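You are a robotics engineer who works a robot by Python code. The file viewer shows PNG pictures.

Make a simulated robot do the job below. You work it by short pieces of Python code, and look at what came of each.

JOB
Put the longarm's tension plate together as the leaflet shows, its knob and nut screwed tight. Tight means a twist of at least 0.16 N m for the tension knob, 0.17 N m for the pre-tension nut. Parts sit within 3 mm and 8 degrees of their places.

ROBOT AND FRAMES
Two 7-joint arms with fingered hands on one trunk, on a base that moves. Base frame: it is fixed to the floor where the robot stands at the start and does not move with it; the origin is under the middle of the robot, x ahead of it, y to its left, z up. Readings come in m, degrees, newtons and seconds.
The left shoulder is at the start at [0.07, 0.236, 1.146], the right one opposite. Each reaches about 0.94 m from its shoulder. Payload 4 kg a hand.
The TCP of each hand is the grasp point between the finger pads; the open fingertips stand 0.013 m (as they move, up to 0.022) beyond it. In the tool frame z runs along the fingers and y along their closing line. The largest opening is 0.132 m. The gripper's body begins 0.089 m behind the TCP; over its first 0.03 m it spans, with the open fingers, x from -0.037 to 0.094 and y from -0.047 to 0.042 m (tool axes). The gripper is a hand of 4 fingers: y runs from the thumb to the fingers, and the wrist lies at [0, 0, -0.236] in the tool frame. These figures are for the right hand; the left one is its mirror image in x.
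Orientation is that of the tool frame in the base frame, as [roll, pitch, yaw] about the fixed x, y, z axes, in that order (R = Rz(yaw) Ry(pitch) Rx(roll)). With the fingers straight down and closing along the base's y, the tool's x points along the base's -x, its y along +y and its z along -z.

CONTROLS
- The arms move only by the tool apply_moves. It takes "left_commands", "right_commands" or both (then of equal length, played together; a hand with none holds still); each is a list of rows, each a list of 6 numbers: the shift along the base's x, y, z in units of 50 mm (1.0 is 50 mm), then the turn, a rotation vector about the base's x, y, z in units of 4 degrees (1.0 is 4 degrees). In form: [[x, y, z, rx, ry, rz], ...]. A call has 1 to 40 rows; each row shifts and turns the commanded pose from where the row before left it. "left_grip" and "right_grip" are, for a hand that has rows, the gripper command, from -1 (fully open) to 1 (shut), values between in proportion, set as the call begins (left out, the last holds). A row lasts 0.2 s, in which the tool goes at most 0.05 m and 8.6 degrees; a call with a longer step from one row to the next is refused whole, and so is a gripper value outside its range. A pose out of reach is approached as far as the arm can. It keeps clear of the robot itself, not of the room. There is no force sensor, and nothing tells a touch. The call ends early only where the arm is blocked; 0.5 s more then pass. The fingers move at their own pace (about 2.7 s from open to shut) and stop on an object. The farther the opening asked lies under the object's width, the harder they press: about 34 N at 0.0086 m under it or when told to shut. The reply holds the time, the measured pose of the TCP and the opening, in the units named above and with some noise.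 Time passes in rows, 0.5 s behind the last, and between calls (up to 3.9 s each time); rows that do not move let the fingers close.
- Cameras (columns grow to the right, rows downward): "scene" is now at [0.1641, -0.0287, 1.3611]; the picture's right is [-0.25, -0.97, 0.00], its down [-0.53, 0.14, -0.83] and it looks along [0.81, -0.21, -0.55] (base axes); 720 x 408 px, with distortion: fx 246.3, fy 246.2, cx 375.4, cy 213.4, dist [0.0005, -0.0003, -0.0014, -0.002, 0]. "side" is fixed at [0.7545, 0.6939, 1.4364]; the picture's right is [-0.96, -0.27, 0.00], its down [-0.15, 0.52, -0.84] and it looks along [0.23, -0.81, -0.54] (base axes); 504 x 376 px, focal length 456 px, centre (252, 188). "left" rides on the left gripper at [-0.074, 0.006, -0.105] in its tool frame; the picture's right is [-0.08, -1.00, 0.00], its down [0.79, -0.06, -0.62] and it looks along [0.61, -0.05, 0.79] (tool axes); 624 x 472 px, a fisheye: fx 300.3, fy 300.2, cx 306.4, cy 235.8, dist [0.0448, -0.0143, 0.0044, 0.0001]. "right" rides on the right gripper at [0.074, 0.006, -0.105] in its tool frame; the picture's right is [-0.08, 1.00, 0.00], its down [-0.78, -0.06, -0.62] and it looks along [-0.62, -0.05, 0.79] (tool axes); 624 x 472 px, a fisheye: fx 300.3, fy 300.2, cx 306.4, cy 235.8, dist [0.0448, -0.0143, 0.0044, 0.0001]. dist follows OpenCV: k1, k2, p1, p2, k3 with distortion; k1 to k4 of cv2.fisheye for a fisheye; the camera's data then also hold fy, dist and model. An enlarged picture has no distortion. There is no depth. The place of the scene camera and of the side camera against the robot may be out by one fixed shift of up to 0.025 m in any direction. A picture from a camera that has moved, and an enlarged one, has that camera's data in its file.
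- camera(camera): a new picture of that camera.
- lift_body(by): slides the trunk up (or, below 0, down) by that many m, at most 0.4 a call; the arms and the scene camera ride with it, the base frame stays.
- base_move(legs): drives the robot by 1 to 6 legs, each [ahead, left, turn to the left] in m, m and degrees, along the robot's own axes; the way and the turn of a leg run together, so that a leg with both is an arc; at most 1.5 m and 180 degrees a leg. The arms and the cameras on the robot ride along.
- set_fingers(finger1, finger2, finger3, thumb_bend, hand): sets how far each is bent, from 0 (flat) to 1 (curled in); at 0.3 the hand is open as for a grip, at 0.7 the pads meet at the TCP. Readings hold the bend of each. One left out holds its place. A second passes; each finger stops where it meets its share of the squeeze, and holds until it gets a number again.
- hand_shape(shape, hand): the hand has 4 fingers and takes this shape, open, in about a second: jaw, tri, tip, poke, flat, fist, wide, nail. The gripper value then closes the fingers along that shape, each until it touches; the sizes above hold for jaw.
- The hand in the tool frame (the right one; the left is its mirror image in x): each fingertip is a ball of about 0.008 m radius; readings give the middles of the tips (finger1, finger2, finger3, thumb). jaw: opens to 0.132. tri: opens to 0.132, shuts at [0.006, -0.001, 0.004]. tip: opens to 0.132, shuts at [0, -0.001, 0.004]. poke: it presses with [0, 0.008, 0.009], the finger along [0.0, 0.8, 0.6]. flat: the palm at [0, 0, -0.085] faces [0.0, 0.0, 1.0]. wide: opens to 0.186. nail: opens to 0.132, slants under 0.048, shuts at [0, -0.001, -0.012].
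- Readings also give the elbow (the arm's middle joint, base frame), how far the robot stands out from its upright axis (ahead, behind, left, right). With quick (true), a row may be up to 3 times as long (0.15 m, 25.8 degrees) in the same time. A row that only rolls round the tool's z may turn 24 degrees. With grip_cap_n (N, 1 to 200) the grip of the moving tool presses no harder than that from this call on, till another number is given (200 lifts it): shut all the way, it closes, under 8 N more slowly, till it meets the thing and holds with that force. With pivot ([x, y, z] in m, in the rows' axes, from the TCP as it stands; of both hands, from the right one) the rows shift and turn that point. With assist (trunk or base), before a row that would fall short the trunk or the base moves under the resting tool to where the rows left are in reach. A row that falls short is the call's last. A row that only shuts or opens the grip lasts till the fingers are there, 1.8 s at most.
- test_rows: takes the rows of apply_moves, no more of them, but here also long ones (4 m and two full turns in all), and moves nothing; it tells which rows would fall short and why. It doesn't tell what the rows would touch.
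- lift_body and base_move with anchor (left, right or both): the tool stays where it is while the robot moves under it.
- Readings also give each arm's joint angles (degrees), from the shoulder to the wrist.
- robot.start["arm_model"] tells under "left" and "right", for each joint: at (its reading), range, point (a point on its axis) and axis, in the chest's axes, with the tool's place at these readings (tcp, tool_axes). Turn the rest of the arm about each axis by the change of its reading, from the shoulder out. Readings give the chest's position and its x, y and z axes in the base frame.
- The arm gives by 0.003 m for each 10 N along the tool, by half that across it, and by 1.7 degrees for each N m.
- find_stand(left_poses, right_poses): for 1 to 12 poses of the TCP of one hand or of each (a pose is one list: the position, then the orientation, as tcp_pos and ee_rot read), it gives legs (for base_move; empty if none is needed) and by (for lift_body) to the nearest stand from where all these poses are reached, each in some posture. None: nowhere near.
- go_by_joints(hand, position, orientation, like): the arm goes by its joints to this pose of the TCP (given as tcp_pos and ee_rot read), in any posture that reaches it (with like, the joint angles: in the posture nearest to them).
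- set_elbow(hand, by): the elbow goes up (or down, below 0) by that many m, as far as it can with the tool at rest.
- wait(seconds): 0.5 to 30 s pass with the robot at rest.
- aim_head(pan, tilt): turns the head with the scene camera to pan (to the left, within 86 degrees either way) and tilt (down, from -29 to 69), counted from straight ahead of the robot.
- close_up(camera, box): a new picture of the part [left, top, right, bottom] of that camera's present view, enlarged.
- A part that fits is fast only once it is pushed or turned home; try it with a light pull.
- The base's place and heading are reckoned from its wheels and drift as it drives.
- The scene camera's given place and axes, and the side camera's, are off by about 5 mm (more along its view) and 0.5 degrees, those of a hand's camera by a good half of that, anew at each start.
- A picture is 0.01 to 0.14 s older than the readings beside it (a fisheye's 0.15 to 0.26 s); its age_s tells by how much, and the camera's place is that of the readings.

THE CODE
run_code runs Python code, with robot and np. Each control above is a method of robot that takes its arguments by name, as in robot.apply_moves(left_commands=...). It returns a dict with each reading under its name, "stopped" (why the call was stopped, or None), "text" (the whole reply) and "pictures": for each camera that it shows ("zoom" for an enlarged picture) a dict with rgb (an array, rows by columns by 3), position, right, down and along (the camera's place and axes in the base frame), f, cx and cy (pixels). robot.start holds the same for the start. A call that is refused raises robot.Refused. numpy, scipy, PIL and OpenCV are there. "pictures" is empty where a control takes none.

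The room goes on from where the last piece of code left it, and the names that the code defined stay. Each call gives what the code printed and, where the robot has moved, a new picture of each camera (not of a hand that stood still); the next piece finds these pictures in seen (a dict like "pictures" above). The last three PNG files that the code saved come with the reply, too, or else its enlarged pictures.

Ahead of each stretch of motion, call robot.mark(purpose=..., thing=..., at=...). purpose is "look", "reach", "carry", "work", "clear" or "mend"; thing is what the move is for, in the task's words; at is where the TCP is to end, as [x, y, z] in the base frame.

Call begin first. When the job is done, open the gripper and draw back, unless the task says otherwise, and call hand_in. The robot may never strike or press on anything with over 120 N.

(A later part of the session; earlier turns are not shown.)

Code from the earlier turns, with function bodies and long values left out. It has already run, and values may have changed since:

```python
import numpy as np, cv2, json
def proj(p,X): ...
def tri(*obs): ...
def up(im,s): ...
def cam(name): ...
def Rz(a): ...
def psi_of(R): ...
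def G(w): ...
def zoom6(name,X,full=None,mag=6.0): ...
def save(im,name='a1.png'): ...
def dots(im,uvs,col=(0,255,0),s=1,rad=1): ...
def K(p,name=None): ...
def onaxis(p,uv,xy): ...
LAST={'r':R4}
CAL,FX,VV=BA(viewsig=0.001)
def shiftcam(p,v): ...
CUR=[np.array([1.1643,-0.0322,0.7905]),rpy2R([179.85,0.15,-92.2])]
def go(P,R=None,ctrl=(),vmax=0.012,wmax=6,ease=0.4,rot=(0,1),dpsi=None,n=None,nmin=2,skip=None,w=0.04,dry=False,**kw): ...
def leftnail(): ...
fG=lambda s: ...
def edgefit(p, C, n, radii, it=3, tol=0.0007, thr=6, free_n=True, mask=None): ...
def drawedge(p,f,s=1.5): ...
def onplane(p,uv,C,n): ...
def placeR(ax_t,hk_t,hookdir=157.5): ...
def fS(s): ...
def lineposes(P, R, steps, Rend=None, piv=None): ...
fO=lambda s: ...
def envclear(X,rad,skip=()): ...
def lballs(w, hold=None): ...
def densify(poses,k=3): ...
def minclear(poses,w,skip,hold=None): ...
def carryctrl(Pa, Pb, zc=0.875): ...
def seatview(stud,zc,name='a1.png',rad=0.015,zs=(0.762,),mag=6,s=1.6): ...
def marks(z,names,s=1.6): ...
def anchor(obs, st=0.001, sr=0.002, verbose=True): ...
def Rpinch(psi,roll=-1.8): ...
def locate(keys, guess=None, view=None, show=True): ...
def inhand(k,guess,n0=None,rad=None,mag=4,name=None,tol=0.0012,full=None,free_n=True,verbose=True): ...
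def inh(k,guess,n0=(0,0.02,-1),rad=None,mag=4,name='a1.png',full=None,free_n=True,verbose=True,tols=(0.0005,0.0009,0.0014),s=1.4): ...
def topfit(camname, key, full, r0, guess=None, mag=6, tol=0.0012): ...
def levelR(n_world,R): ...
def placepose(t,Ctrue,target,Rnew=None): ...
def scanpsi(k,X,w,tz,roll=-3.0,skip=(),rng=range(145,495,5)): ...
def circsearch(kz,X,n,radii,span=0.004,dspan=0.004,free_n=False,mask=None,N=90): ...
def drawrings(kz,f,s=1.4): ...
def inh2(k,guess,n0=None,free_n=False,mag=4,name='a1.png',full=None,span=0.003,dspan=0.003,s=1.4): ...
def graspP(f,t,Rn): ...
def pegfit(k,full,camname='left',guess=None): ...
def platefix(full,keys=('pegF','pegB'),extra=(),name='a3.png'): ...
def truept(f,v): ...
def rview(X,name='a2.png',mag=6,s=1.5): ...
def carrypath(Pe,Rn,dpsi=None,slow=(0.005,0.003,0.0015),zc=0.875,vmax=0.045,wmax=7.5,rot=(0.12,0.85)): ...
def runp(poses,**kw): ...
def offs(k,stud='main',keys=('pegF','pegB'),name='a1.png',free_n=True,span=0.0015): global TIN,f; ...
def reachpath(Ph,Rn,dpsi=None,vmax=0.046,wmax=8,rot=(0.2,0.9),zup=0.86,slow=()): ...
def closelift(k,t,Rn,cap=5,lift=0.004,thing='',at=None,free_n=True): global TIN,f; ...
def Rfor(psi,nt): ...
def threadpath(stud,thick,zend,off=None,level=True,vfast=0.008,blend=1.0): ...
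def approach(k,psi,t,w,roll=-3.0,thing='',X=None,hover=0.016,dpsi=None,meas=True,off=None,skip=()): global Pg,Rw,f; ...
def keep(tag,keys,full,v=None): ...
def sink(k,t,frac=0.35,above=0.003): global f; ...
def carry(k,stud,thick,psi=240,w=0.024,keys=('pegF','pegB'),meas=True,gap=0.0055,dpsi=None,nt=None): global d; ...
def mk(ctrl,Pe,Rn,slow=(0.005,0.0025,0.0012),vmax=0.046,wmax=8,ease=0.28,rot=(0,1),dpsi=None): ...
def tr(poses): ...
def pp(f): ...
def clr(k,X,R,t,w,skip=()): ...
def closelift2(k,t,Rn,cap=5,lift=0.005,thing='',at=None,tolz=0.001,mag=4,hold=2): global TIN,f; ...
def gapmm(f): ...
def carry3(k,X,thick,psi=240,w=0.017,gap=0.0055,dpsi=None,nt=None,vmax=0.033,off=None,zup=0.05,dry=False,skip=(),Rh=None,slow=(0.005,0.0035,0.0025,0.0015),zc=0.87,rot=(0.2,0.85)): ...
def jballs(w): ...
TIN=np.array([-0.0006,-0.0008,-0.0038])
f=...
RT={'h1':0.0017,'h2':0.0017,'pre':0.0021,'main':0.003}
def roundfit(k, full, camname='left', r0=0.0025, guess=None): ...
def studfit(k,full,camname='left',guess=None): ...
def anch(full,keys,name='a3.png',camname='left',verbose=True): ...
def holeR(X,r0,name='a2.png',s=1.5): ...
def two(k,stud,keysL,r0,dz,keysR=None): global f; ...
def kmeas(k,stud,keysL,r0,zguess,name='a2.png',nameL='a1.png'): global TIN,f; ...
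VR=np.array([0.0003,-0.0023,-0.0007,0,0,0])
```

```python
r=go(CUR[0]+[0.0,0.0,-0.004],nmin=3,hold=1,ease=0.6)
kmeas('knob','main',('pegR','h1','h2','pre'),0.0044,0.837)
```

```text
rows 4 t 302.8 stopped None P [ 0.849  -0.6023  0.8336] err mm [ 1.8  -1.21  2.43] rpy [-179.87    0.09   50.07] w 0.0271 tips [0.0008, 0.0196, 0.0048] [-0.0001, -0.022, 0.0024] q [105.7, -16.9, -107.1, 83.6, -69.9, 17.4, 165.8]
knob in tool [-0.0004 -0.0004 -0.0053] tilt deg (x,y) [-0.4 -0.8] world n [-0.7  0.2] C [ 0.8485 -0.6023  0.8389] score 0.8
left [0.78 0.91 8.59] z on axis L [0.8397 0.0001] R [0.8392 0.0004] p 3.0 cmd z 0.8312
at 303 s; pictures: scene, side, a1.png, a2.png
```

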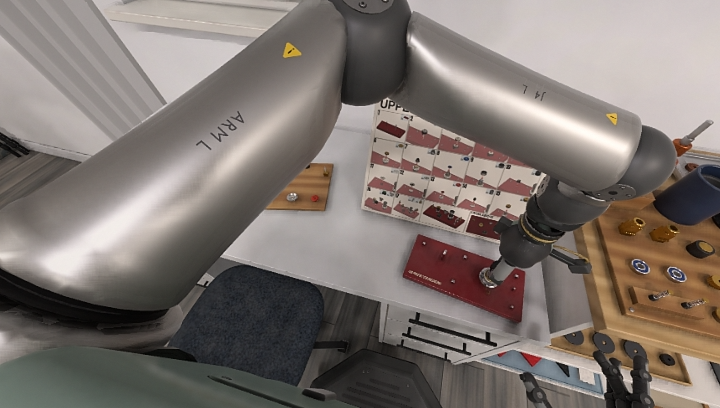

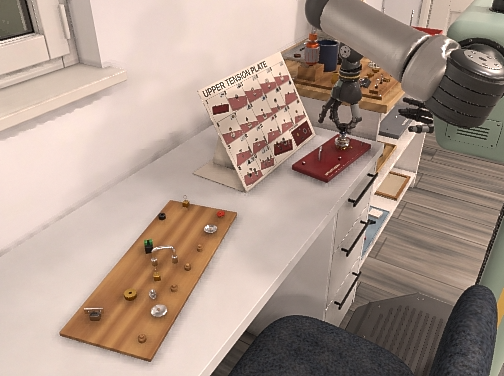

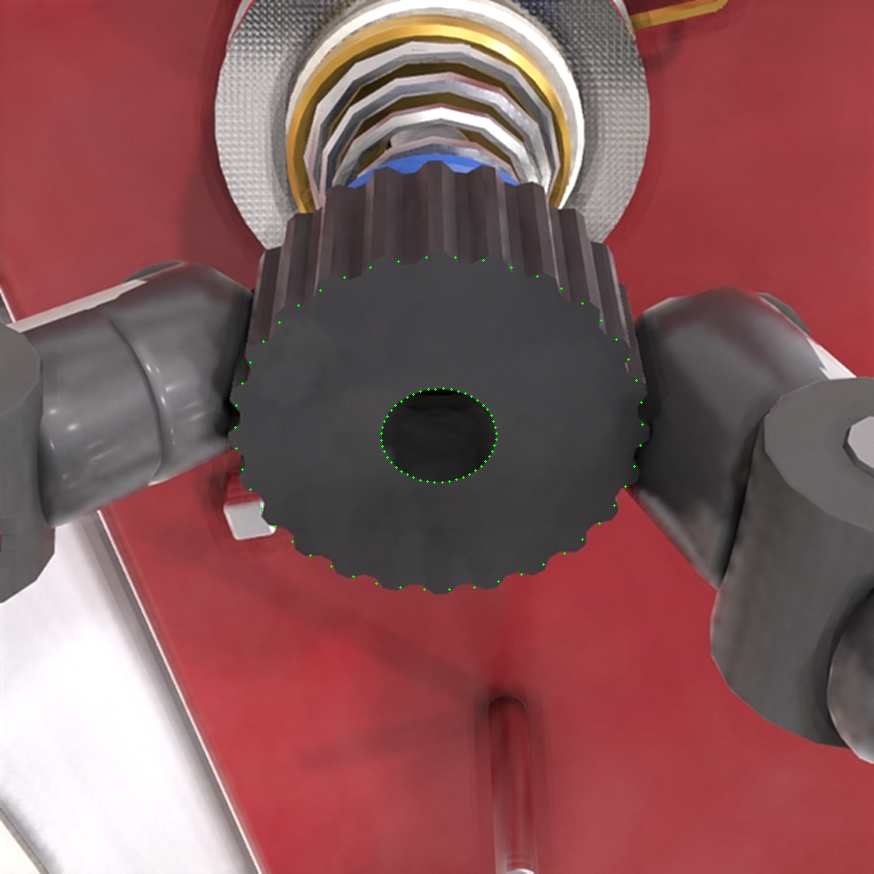

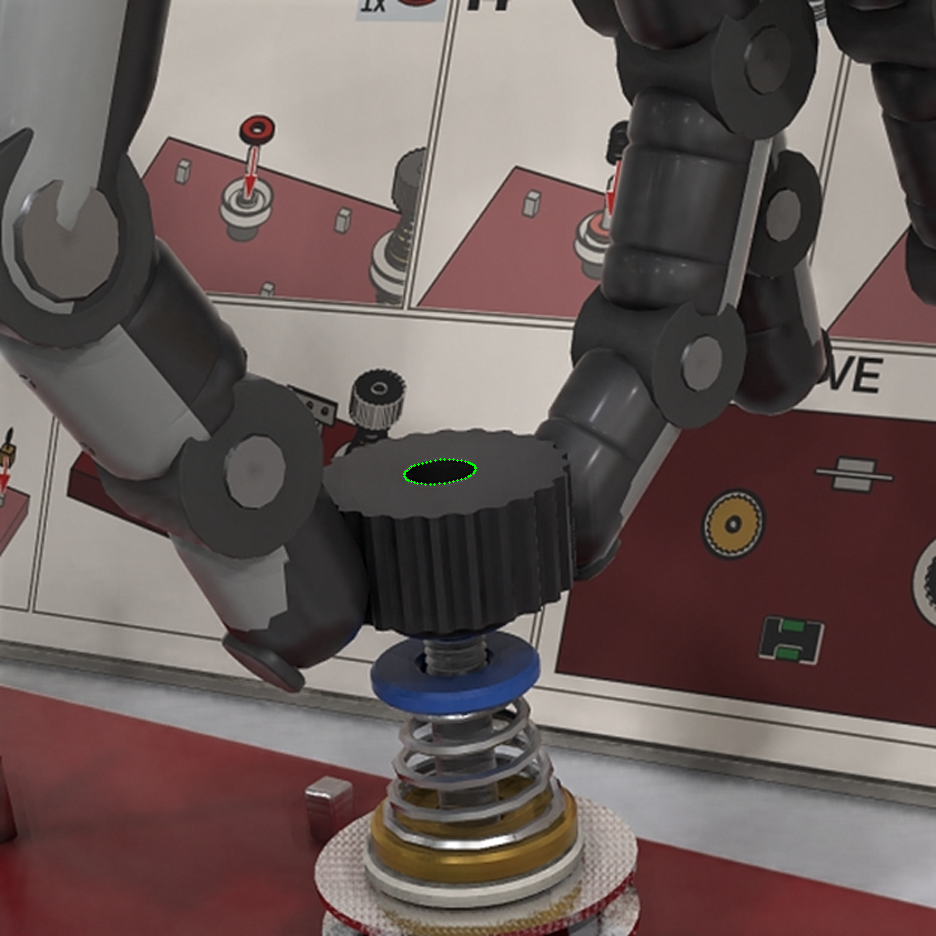

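```python
def rollrows(total,vmax=23.9,ease=(0.45,0.85)):
    a=abs(total); n=1
    def prof(n):
        p=np.ones(n)
        for i,e in enumerate(ease):
            if i<n: p[i]=min(p[i],e); p[n-1-i]=min(p[n-1-i],e)
        return p
    while prof(n).sum()*vmax<a: n+=1
    p=prof(n); return list(p/p.sum()*total)
def roll(total,piv=None,grip=None,cap=None,pre=0,hold=0,vmax=23.9,prerows=()):
    rows=[list(map(float,p)) for p in prerows]+[[0.]*6]*pre+[[0.,0.,0.,0.,0.,float(d/4)] for d in rollrows(total,vmax)]+[[0.]*6]*hold
    t=robot.test_rows(left_commands=rows)['text']
    if 'short' in t: print('NOT RUN',t[:300]); return None
    a=dict(left_commands=rows)
    if piv is not None: a['pivot']=[float(x) for x in piv]
    if grip is not None: a['left_grip']=grip
    if cap is not None: a['grip_cap_n']=cap
    r=robot.apply_moves(**a); LAST['r']=r
    if r['stopped']: print('STOPPED',r['stopped'])
    P=CUR[0]+sum((np.array(p[:3])*0.05 for p in prerows),np.zeros(3))
    if piv is not None: P=P+np.array(piv)-Rz(total)@np.array(piv)
    CUR[0],CUR[1]=P,Rz(total)@CUR[1]
    print('rows',len(rows),'t',r['time'],'read-cmd',((np.array(r['left_tcp_pos'])-CUR[0])*1e3).round(1),'rot',r['left_ee_rot'],'cmd psi',round(psi_of(CUR[1]),2),'w',r['left_width'],'tips',r['left_fingertips'][1],r['left_fingertips'][3],'q',r['left_joint angles'])
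    return r
def rplate(keys=('pegB','pegR','h1','h2')):
    full=cam('right'); out={}
    for k in keys:
        z=zoom6('right',FX[k],full,6); out[k]=z
    return out
R0=rplate(); Rfull0=cam('right'); S0=zoom6('side',FX['main']-[0,0,0.05],None,4)
robot.mark(purpose='work',thing='tension knob',at=[float(x) for x in CUR[0]])
try:
    r=roll(-330,piv=[-0.0007,-0.0008,0.0],hold=1)
except robot.Refused as e: print('refused',e); r=None
if r: kmeas('knob','main',('pegR','h1','h2'),0.0044,0.838)
```

```text
rows 17 t 306.4 read-cmd [ 2.6 -1.7  1.8] rot [-179.9, 0.0, 79.9] cmd psi 80.0 w 0.0275 tips [0.0001, 0.0212, 0.0049] [-0.0001, -0.022, 0.0024] q [117.9, -20.5, -119.2, 88.1, -51.0, 27.2, -154.5]
knob in tool [-0.0012  0.0001 -0.0061] tilt deg (x,y) [0.2 0.9] world n [0.9 0. ] C [ 0.8475 -0.603   0.8394] score 0.71
left [ 2.82 -0.76 10.98] z on axis L [0.8396 0.0029] R [0.8379 0.0001] p 2.84 cmd z 0.8312
at 306 s; pictures: scene, left, side, a1.png, a2.png
```

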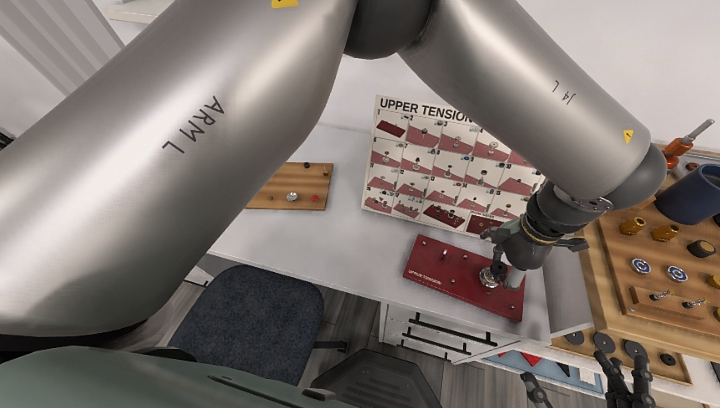

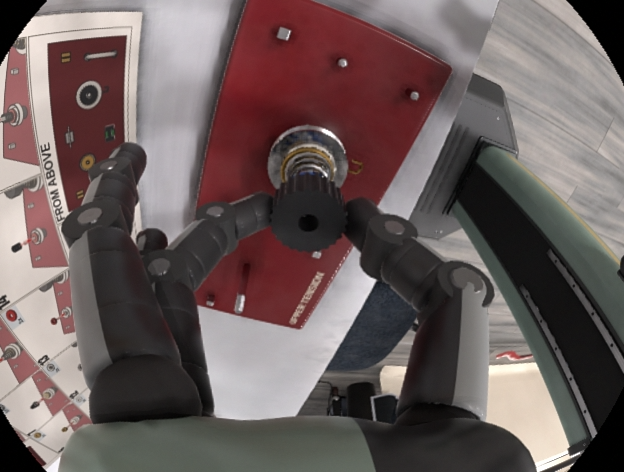

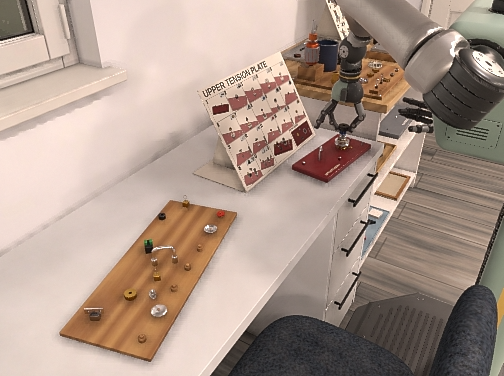

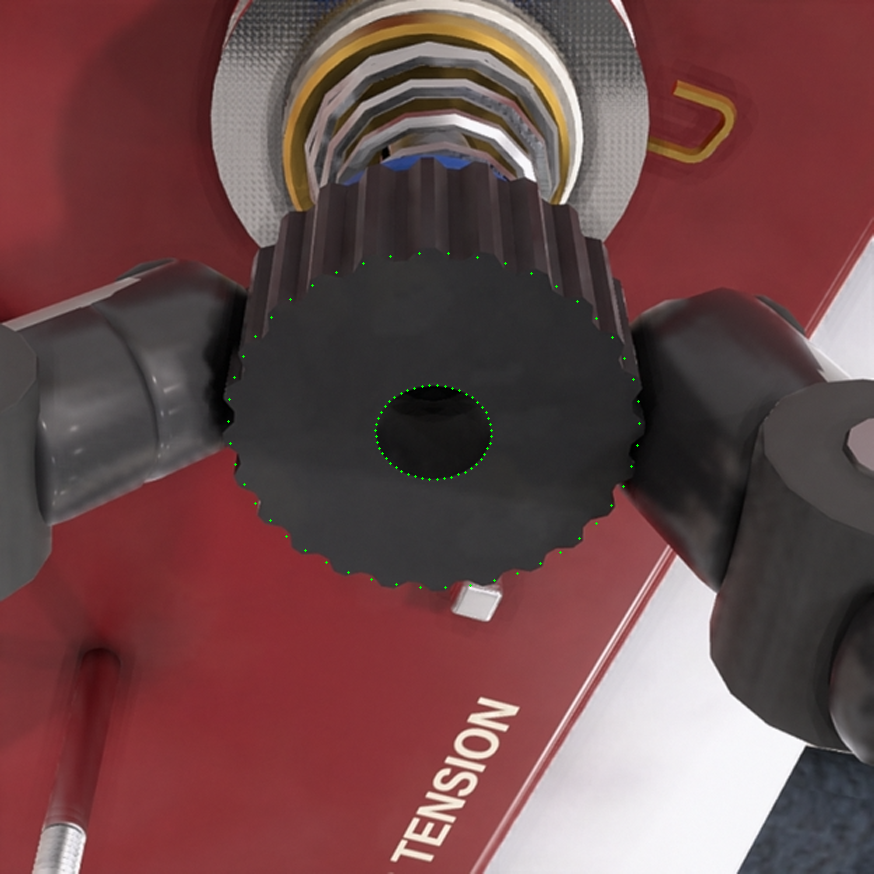

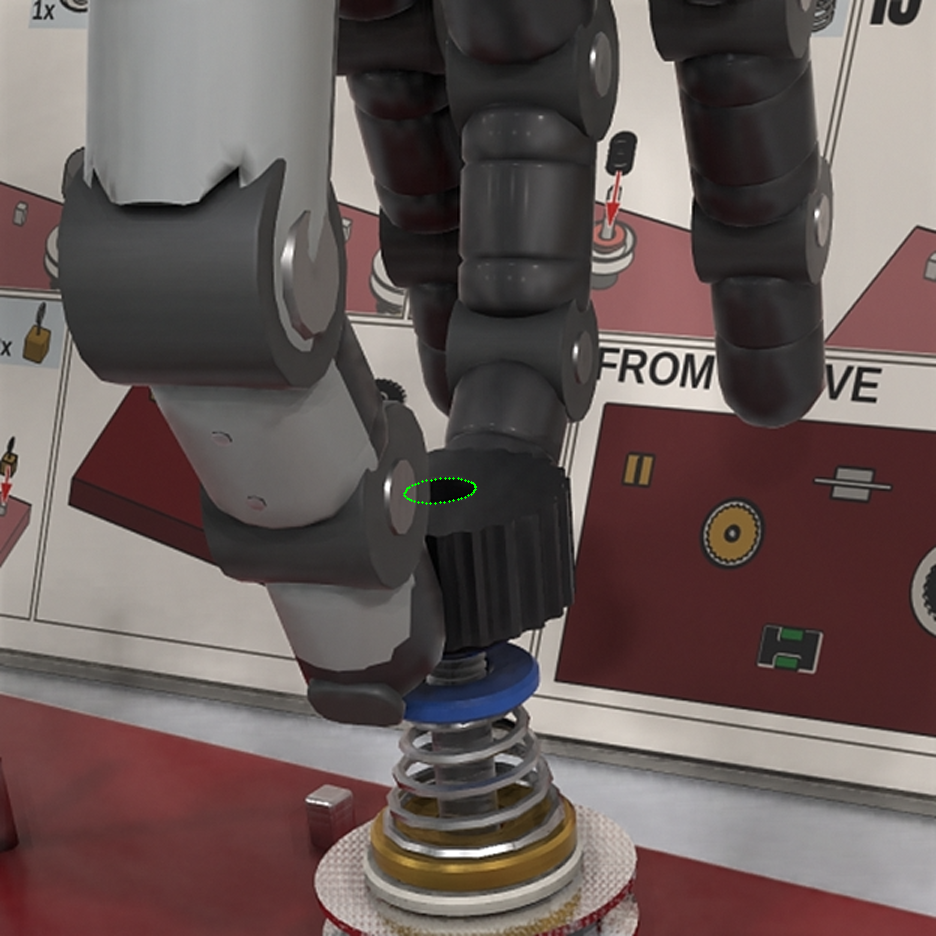

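```python
BOXP=[280,125,384,203]
def sideP(): return robot.close_up(camera='side',box=BOXP)['pictures']['zoom']
k0=K(S0); S1=zoom6('side',FX['main']-[0,0,0.05],None,4)
a=S0['rgb'];b=S1['rgb']; print(a.shape,S0['along'],S1['along'])
mix=np.dstack([a[...,1],b[...,1],b[...,1]]); save(up(mix,2),'a1.png')
SP0=sideP(); save(up(SP0['rgb'],2),'a2.png')
v=anch(f['full'],('pegR','h1','h2','pre','pegF'))
print(((truept(f,v)-FX['main'])*1e3).round(2),onaxis(shiftcam(f['kz'],v),proj(f['kz'],f['C']),FX['main']))
print(LAST['r']['text'][:1500])
```

```text
(376, 504, 3) [ 0.2292 -0.8086 -0.5419] [ 0.2292 -0.8086 -0.5419]
pegR [-5.4  0.4]; h1 [-4.5  2.3]; h2 [-3.8  4.7]; pre [ 5. -0.]; pegF [3.  1.9]; anchor [ 5.25 -1.05 -1.46] [-0.01 -0.01  3.15] res [1.3 0.6 0.7 2.2 1.9]
[0.32 0.47 8.51] (np.float64(0.8386302375040859), np.float64(0.00030341631110458923))
time: 306.4
left_tcp_pos: [0.8493, -0.6025, 0.833]
left_ee_rot: [-179.9, 0.0, 79.9]
left_width: 0.0275
left_shape: tip
left_bend: [0.26, 0.62, 0.27, 0.62]
left_fingertips: [[-0.0235, 0.078, 0.0028], [0.0001, 0.0212, 0.0049], [0.0225, 0.0766, 0.0043], [-0.0001, -0.022, 0.0024]]
left_joint angles: [117.9, -20.5, -119.2, 88.1, -51.0, 27.2, -154.5]
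left_elbow: [0.8595, -0.3377, 1.2813]
right_tcp_pos: [0.6664, -0.6506, 0.8604]
right_ee_rot: [-147.4, -89.6, -19.5]
right_width: 0.1104
right_shape: tip
right_bend: [0.0, 0.36, 0.02, 0.37]
right_fingertips: [[0.0229, 0.1026, -0.0109], [-0.0006, 0.0645, 0.0052], [-0.0234, 0.1019, -0.0105], [0.0001, -0.0654, 0.0032]]
right_joint angles: [-65.1, -6.3, 43.9, 136.1, -54.7, 36.6, 101.8]
right_elbow: [0.2111, -0.49, 0.9831]
left joints allow a turn about the tool's z of: [0.0, -340.0]
trunk travel left (down, up): [-0.628, 0.312]
robot x, y, heading: [0.4937, -0.3353, -14.2]
stands out: [0.502, 0.316, 0.308, 0.45]
chest position: [0.4918, -0.3359, 1.148]
chest axes: [[0.9687, -0.2484, -0.001], [0.2484, 0.9687, 0.0013], [0.0006, -0.0015, 1.0]]
head pan, tilt: [15.0, 53.9]
at 306 s; pictures: a1.png, a2.png, a3.png
```

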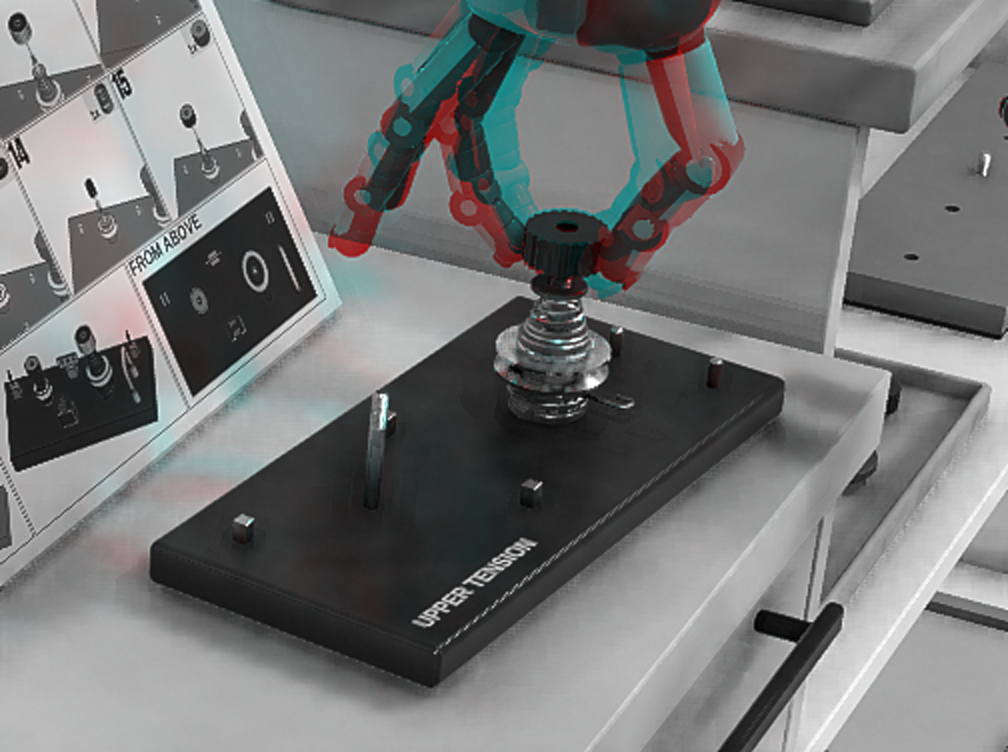

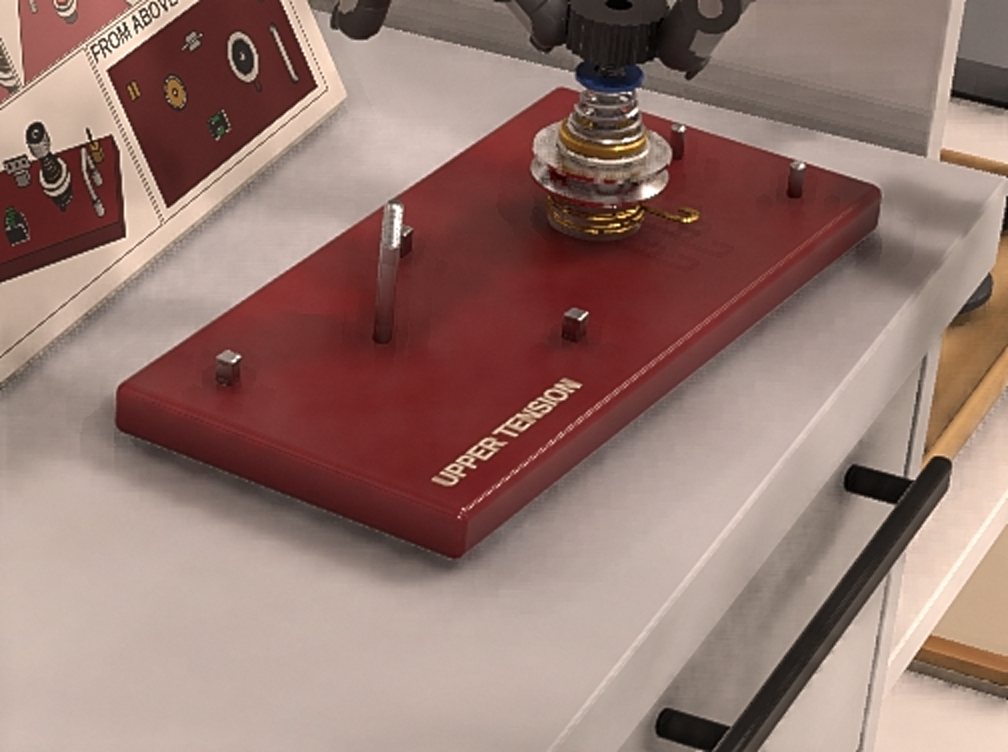

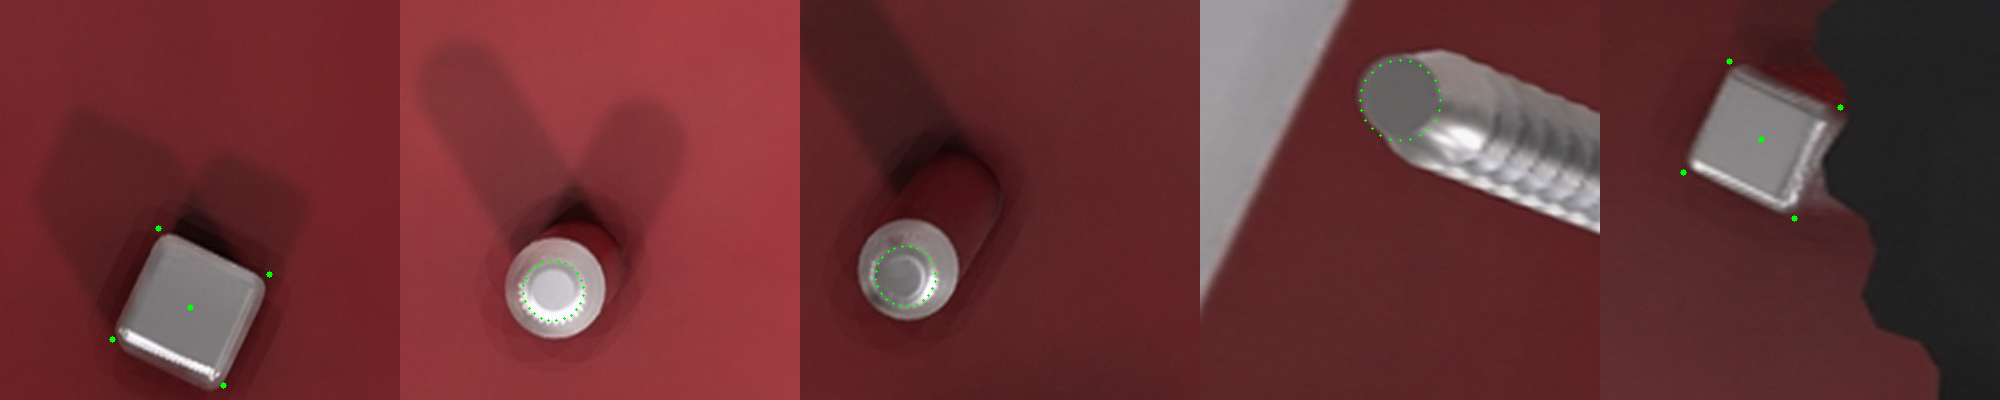

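```python
def row(dP=(0,0,0),dpsi=0): return [float(x) for x in np.r_[np.array(dP,float)/0.05,0,0,dpsi/4]]
def turnrows(total,dP0=(0,0,0),dP1=(0,0,0),lead=8.4):
    s=np.sign(total); a=abs(total)
    if a<=2*lead: return [row(dP0,total/2),row(dP1,total/2)]
    m=a-2*lead; n=int(np.ceil(m/23.9)); p=np.ones(n)
    if n>=4:
        sl=(n*23.9-m)/23.9; p[0]-=sl/2; p[-1]-=sl/2
    return [row(dP0,s*lead)]+[row(dpsi=s*m*x/p.sum()) for x in p]+[row(dP1,s*lead)]
def dorows(rows,piv=None,grip=None,cap=None,show=True):
    a=dict(left_commands=rows)
    if piv is not None: a['pivot']=[float(x) for x in piv]
    t=robot.test_rows(left_commands=rows)['text']
    if 'short' in t: print('NOT RUN',t[:300]); return None
    if grip is not None: a['left_grip']=grip
    if cap is not None: a['grip_cap_n']=cap
    r=robot.apply_moves(**a); LAST['r']=r
    if r['stopped']: print('STOPPED',r['stopped'])
    A=np.array(rows); tot=A[:,5].sum()*4; P=CUR[0]+A[:,:3].sum(0)*0.05
    if piv is not None: P=P+np.array(piv)-Rz(tot)@np.array(piv)
    CUR[0],CUR[1]=P,Rz(tot)@CUR[1]
    if show: print('rows',len(rows),'t',r['time'],'read-cmd',((np.array(r['left_tcp_pos'])-CUR[0])*1e3).round(1),'rot',r['left_ee_rot'],'cmd psi',round(psi_of(CUR[1]),2),'w',r['left_width'],'tips',r['left_fingertips'][1],r['left_fingertips'][3],'q7',r['left_joint angles'][6],[l for l in r['text'].split('\n') if 'left joints allow' in l])
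    return r
OFFA=np.array([0.0015,-0.0025,0.0005]); PC=np.array([0,-0.001,0.])
def windback(total,stud,ztop,wopen,tz=-0.003):
    Rn=Rz(total)@CUR[1]; Pn=np.r_[FX[stud][:2],ztop]-Rn@(PC+[0,0,tz])-OFFA; dP=Pn-CUR[0]
    return dorows([row()]+turnrows(total,dP0=[0,0,dP[2]],dP1=[dP[0],dP[1],0]),grip=G(wopen))
def stroke(total,wshut,cap,close=True,push=0.0,hold=0):
    rows=([row()] if close else [])+turnrows(-total,dP0=[0,0,-push])+[row()]*hold
    return dorows(rows,piv=CUR[1]@PC,grip=G(wshut) if close else None,cap=cap)
def platemoved(ref=None,name=None):
    ref=SP0 if ref is None else ref; z=sideP(); a=cv2.cvtColor(ref['rgb'],cv2.COLOR_RGB2GRAY).astype(np.float32); b=cv2.cvtColor(z['rgb'],cv2.COLOR_RGB2GRAY).astype(np.float32); out=[]
    for x0,y0,x1,y1 in ((50,180,90,225),(205,215,270,285),(415,80,450,125)):
        m=cv2.matchTemplate(b[y0-20:y1+20,x0-20:x1+20],a[y0:y1,x0:x1],cv2.TM_CCOEFF_NORMED); i,j=np.unravel_index(m.argmax(),m.shape); out.append((int(j-20),int(i-20),round(float(m.max()),2)))
    if name: save(up(np.dstack([ref['rgb'][...,1],z['rgb'][...,1],z['rgb'][...,1]]),2),name)
    print('plate shift px (0.6 mm each)',out); return out
r=windback(335,'main',0.8386,0.042)
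TIN=np.array([0,-0.001,-0.003]); kmeas('knob','main',('pegR','h1','h2','pre'),0.0044,0.838)
```

```text
rows 17 t 311.4 read-cmd [ 0.2 -2.3  0.9] rot [-179.8, 0.1, 55.1] cmd psi 55.0 w 0.0425 tips [0.0004, 0.0291, 0.0049] [0.0001, -0.0313, 0.0034] q7 169.3 ["left joints allow a turn about the tool's z of: [110.0, 0.0]"]
knob in tool [ 0.0022 -0.0005 -0.0026] tilt deg (x,y) [ 0.6 -0.8] world n [-0.1  0.9] C [ 0.8501 -0.6031  0.8374] score 0.8
left [0.78 1.12 8.07] z on axis L [0.8394 0.0002] R [0.838  0.0003] p 3.38 cmd z 0.8351
at 311 s; pictures: scene, left, side, a1.png, a2.png
```

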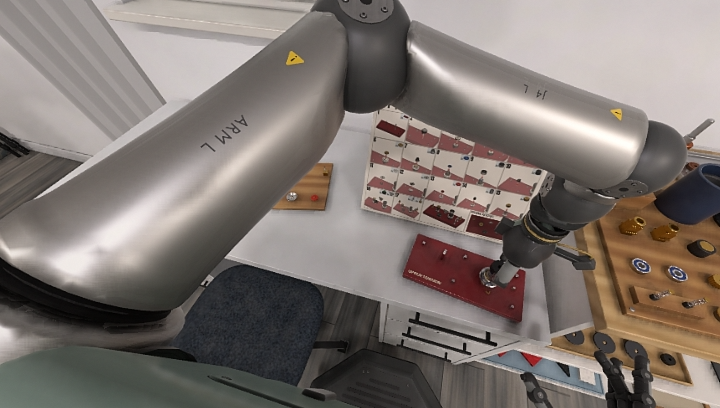

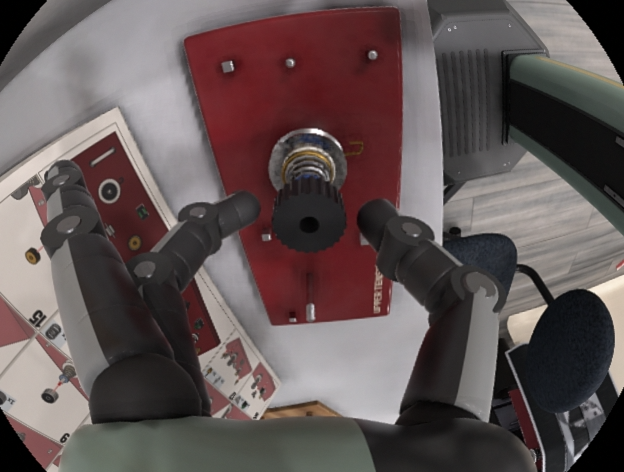

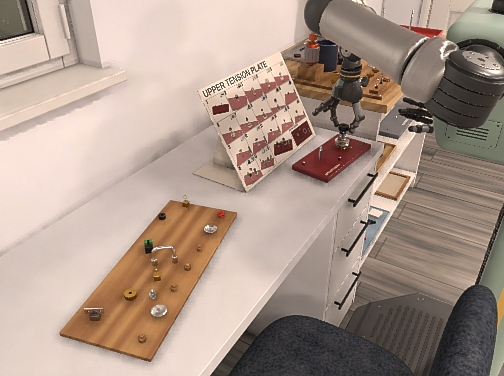

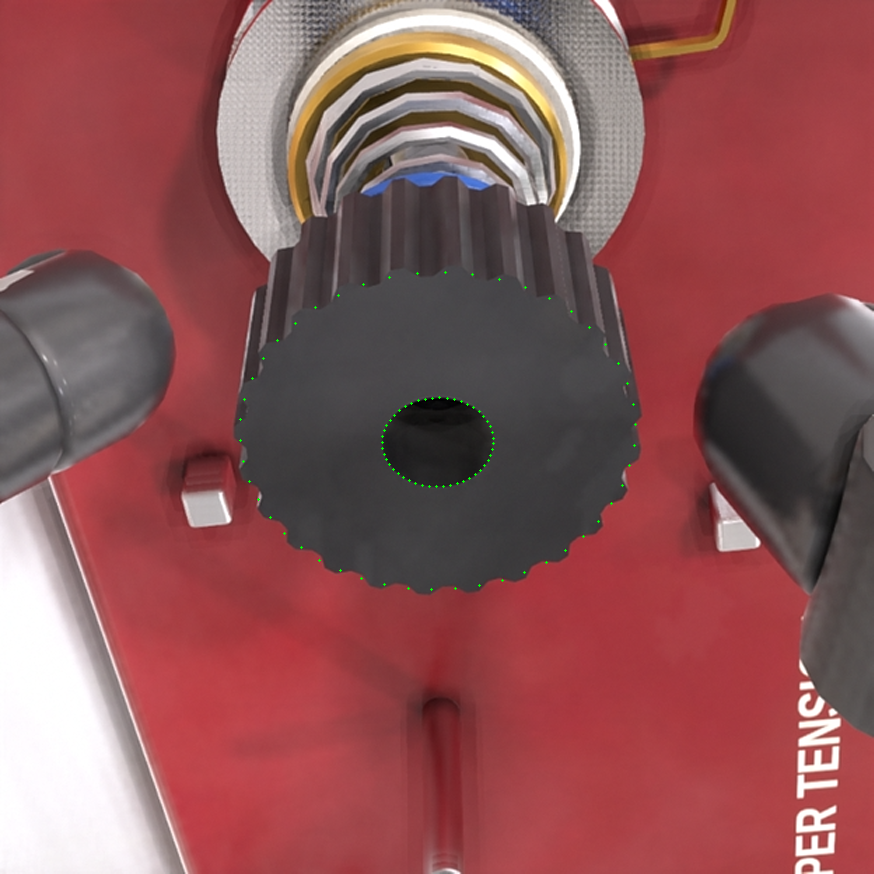

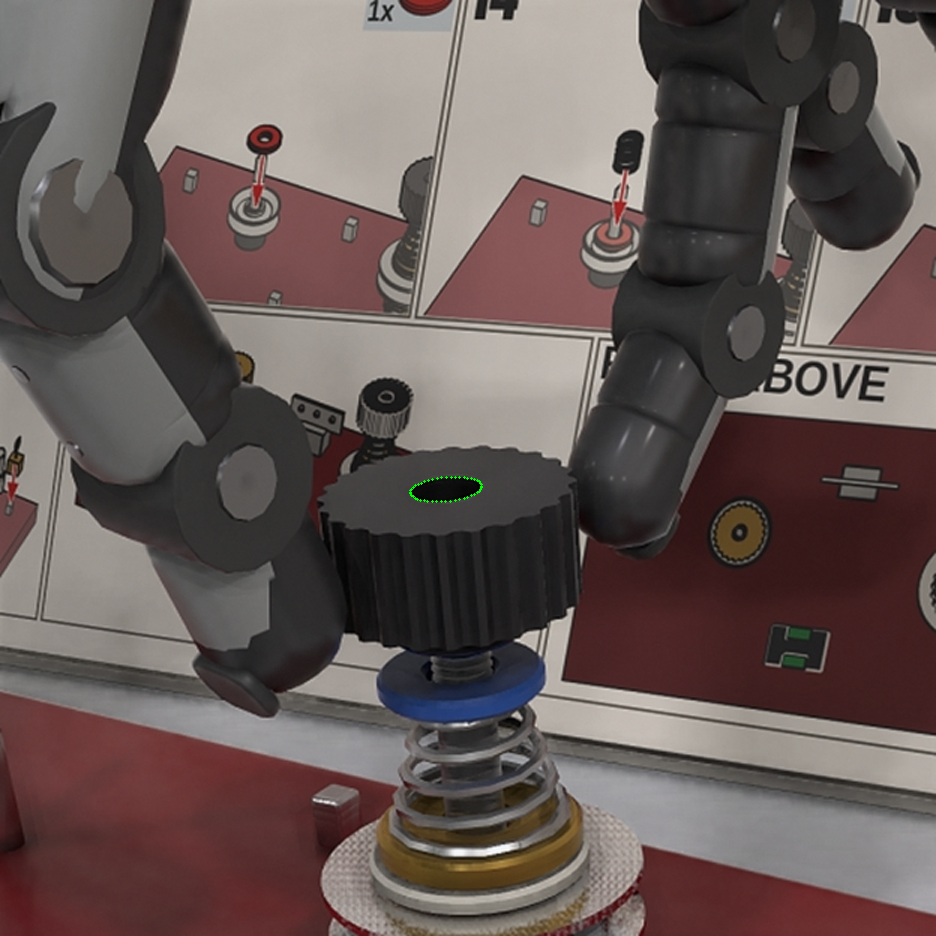

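```python
def rhole(stud,zg,r0,name='a2.png'):
    kz,uv=holeR(np.r_[FX[stud][:2],zg],r0,name=name); return onaxis(shiftcam(kz,VR),uv,FX[stud])
r=stroke(335,0.018,10,push=0.0008)
f=inh2('knob',TIN,span=0.004); print('p',pp(f),rhole('main',0.837,0.0044)); platemoved()
```

```text
rows 17 t 315.8 read-cmd [ 1.6 -3.2 -0.3] rot [-179.8, -0.2, 80.1] cmd psi 80.0 w 0.0257 tips [-0.0004, 0.0201, 0.0051] [0.0006, -0.0232, 0.0029] q7 -155.0 ["left joints allow a turn about the tool's z of: [0.0, -340.0]"]
knob in tool [ 0.0015 -0.0014 -0.0028] tilt deg (x,y) [ 0.2 -0.2] world n [0. 0.] C [ 0.848  -0.601   0.8352] score 0.72
p 2.928681273295784 (np.float64(0.8372908009200407), np.float64(0.0010629205306122433))
plate shift px (0.6 mm each) [(0, 0, 1.0), (0, 0, 1.0), (0, 0, 1.0)]
at 316 s; pictures: scene, left, side, a1.png, a2.png
```

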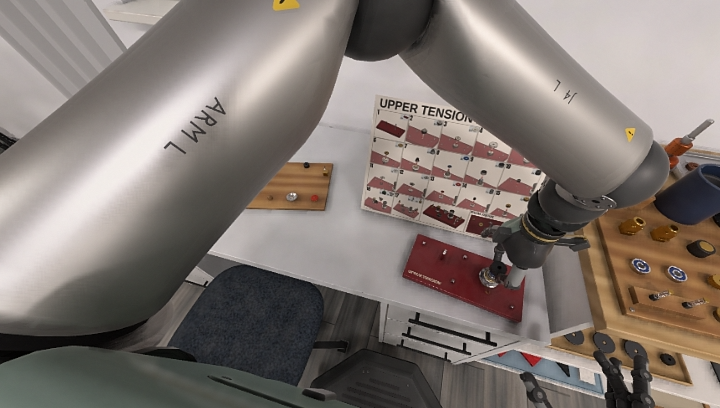

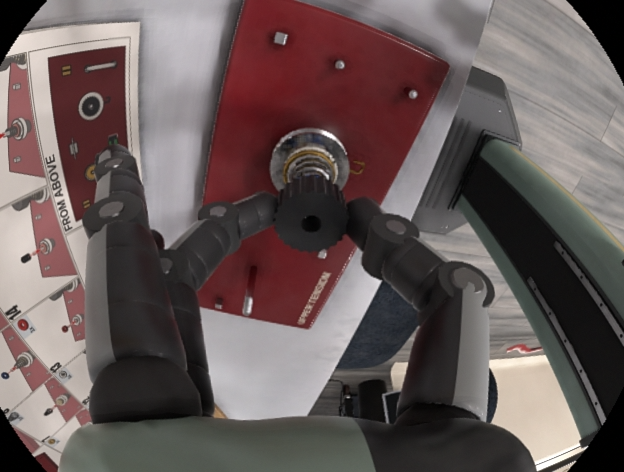

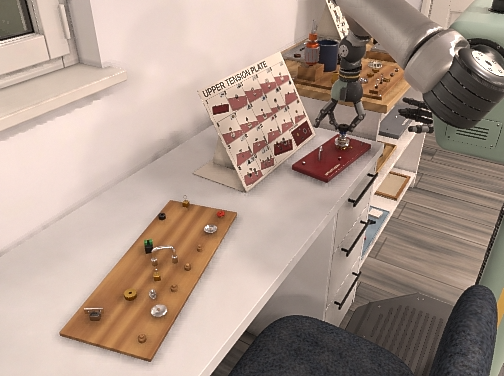

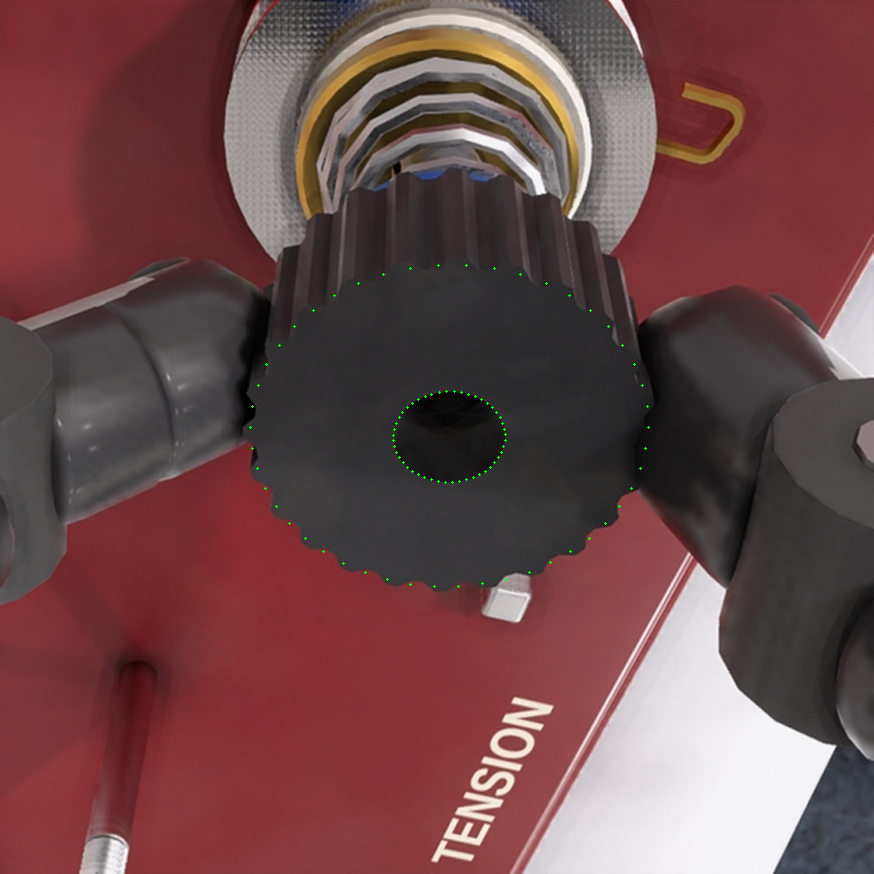

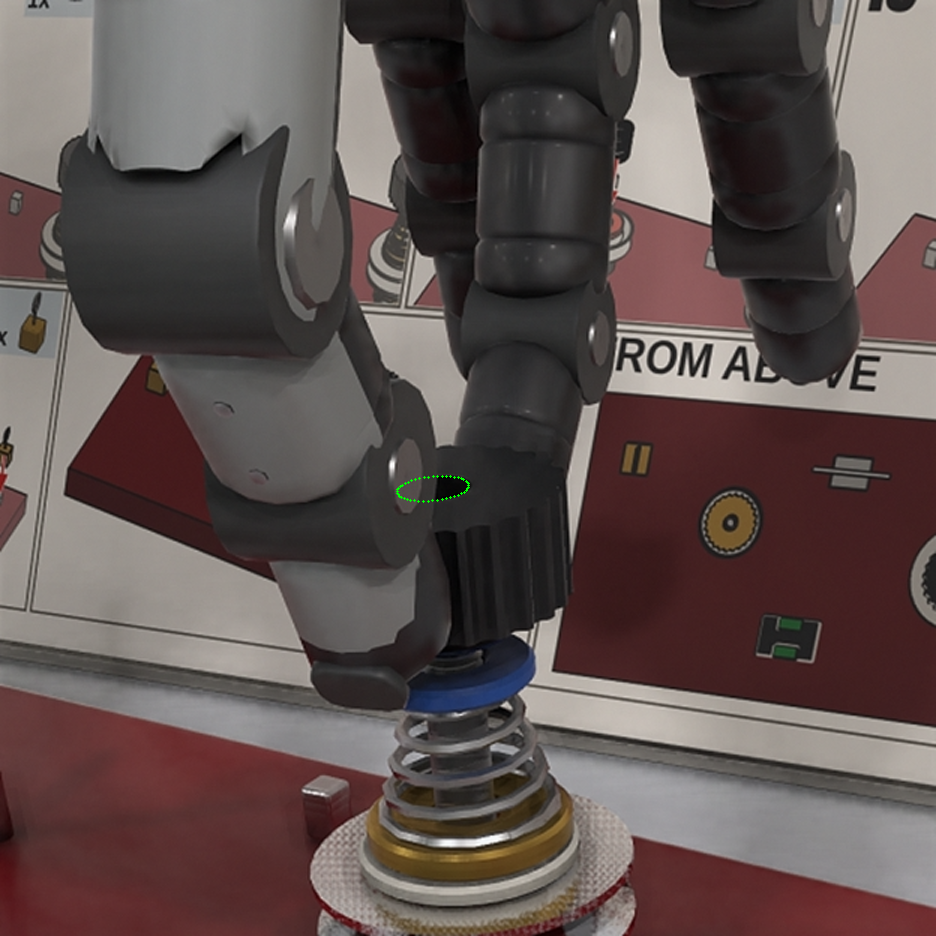

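```python
OFFA=np.array([0.0009,-0.0034,0.0005])
r=windback(335,'main',0.8373,0.042)
f=inh2('knob',TIN,span=0.004,name=None); print('p',pp(f),rhole('main',0.837,0.0044,name='a3.png'))
r=stroke(335,0.018,10,push=0.0008)
f=inh2('knob',TIN,span=0.004); print('p',pp(f),rhole('main',0.837,0.0044)); platemoved()
```

```text
rows 17 t 320.6 read-cmd [ 1.2 -2.2 -0.6] rot [-179.3, 0.0, 55.2] cmd psi 55.0 w 0.0411 tips [-0.0001, 0.0286, 0.0057] [0.0009, -0.0312, 0.0043] q7 168.4 ["left joints allow a turn about the tool's z of: [120.0, 0.0]"]
knob in tool [ 0.0001 -0.0012 -0.0026] tilt deg (x,y) [-0.  -0.7] world n [0. 0.] C [ 0.8508 -0.6011  0.836 ] score 0.75
p 1.646079280890641 (np.float64(0.8368041434189606), np.float64(0.0004983992458507652))
rows 17 t 325.7 read-cmd [ 0.8 -1.4  0.2] rot [-179.6, 0.0, 80.2] cmd psi 80.0 w 0.0262 tips [-0.0005, 0.0212, 0.0053] [0.0001, -0.0231, 0.0038] q7 -153.9 ["left joints allow a turn about the tool's z of: [0.0, -340.0]"]
knob in tool [ 0.0005 -0.0015 -0.0021] tilt deg (x,y) [ 0.2 -0.3] world n [0. 0.] C [ 0.8493 -0.601   0.8344] score 0.68
p 1.6587664031783214 (np.float64(0.8357187101962191), np.float64(0.0002133610776134371))
plate shift px (0.6 mm each) [(0, 0, 1.0), (0, 0, 1.0), (0, 0, 1.0)]
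at 326 s; pictures: scene, side, a3.png, a1.png, a2.png
```

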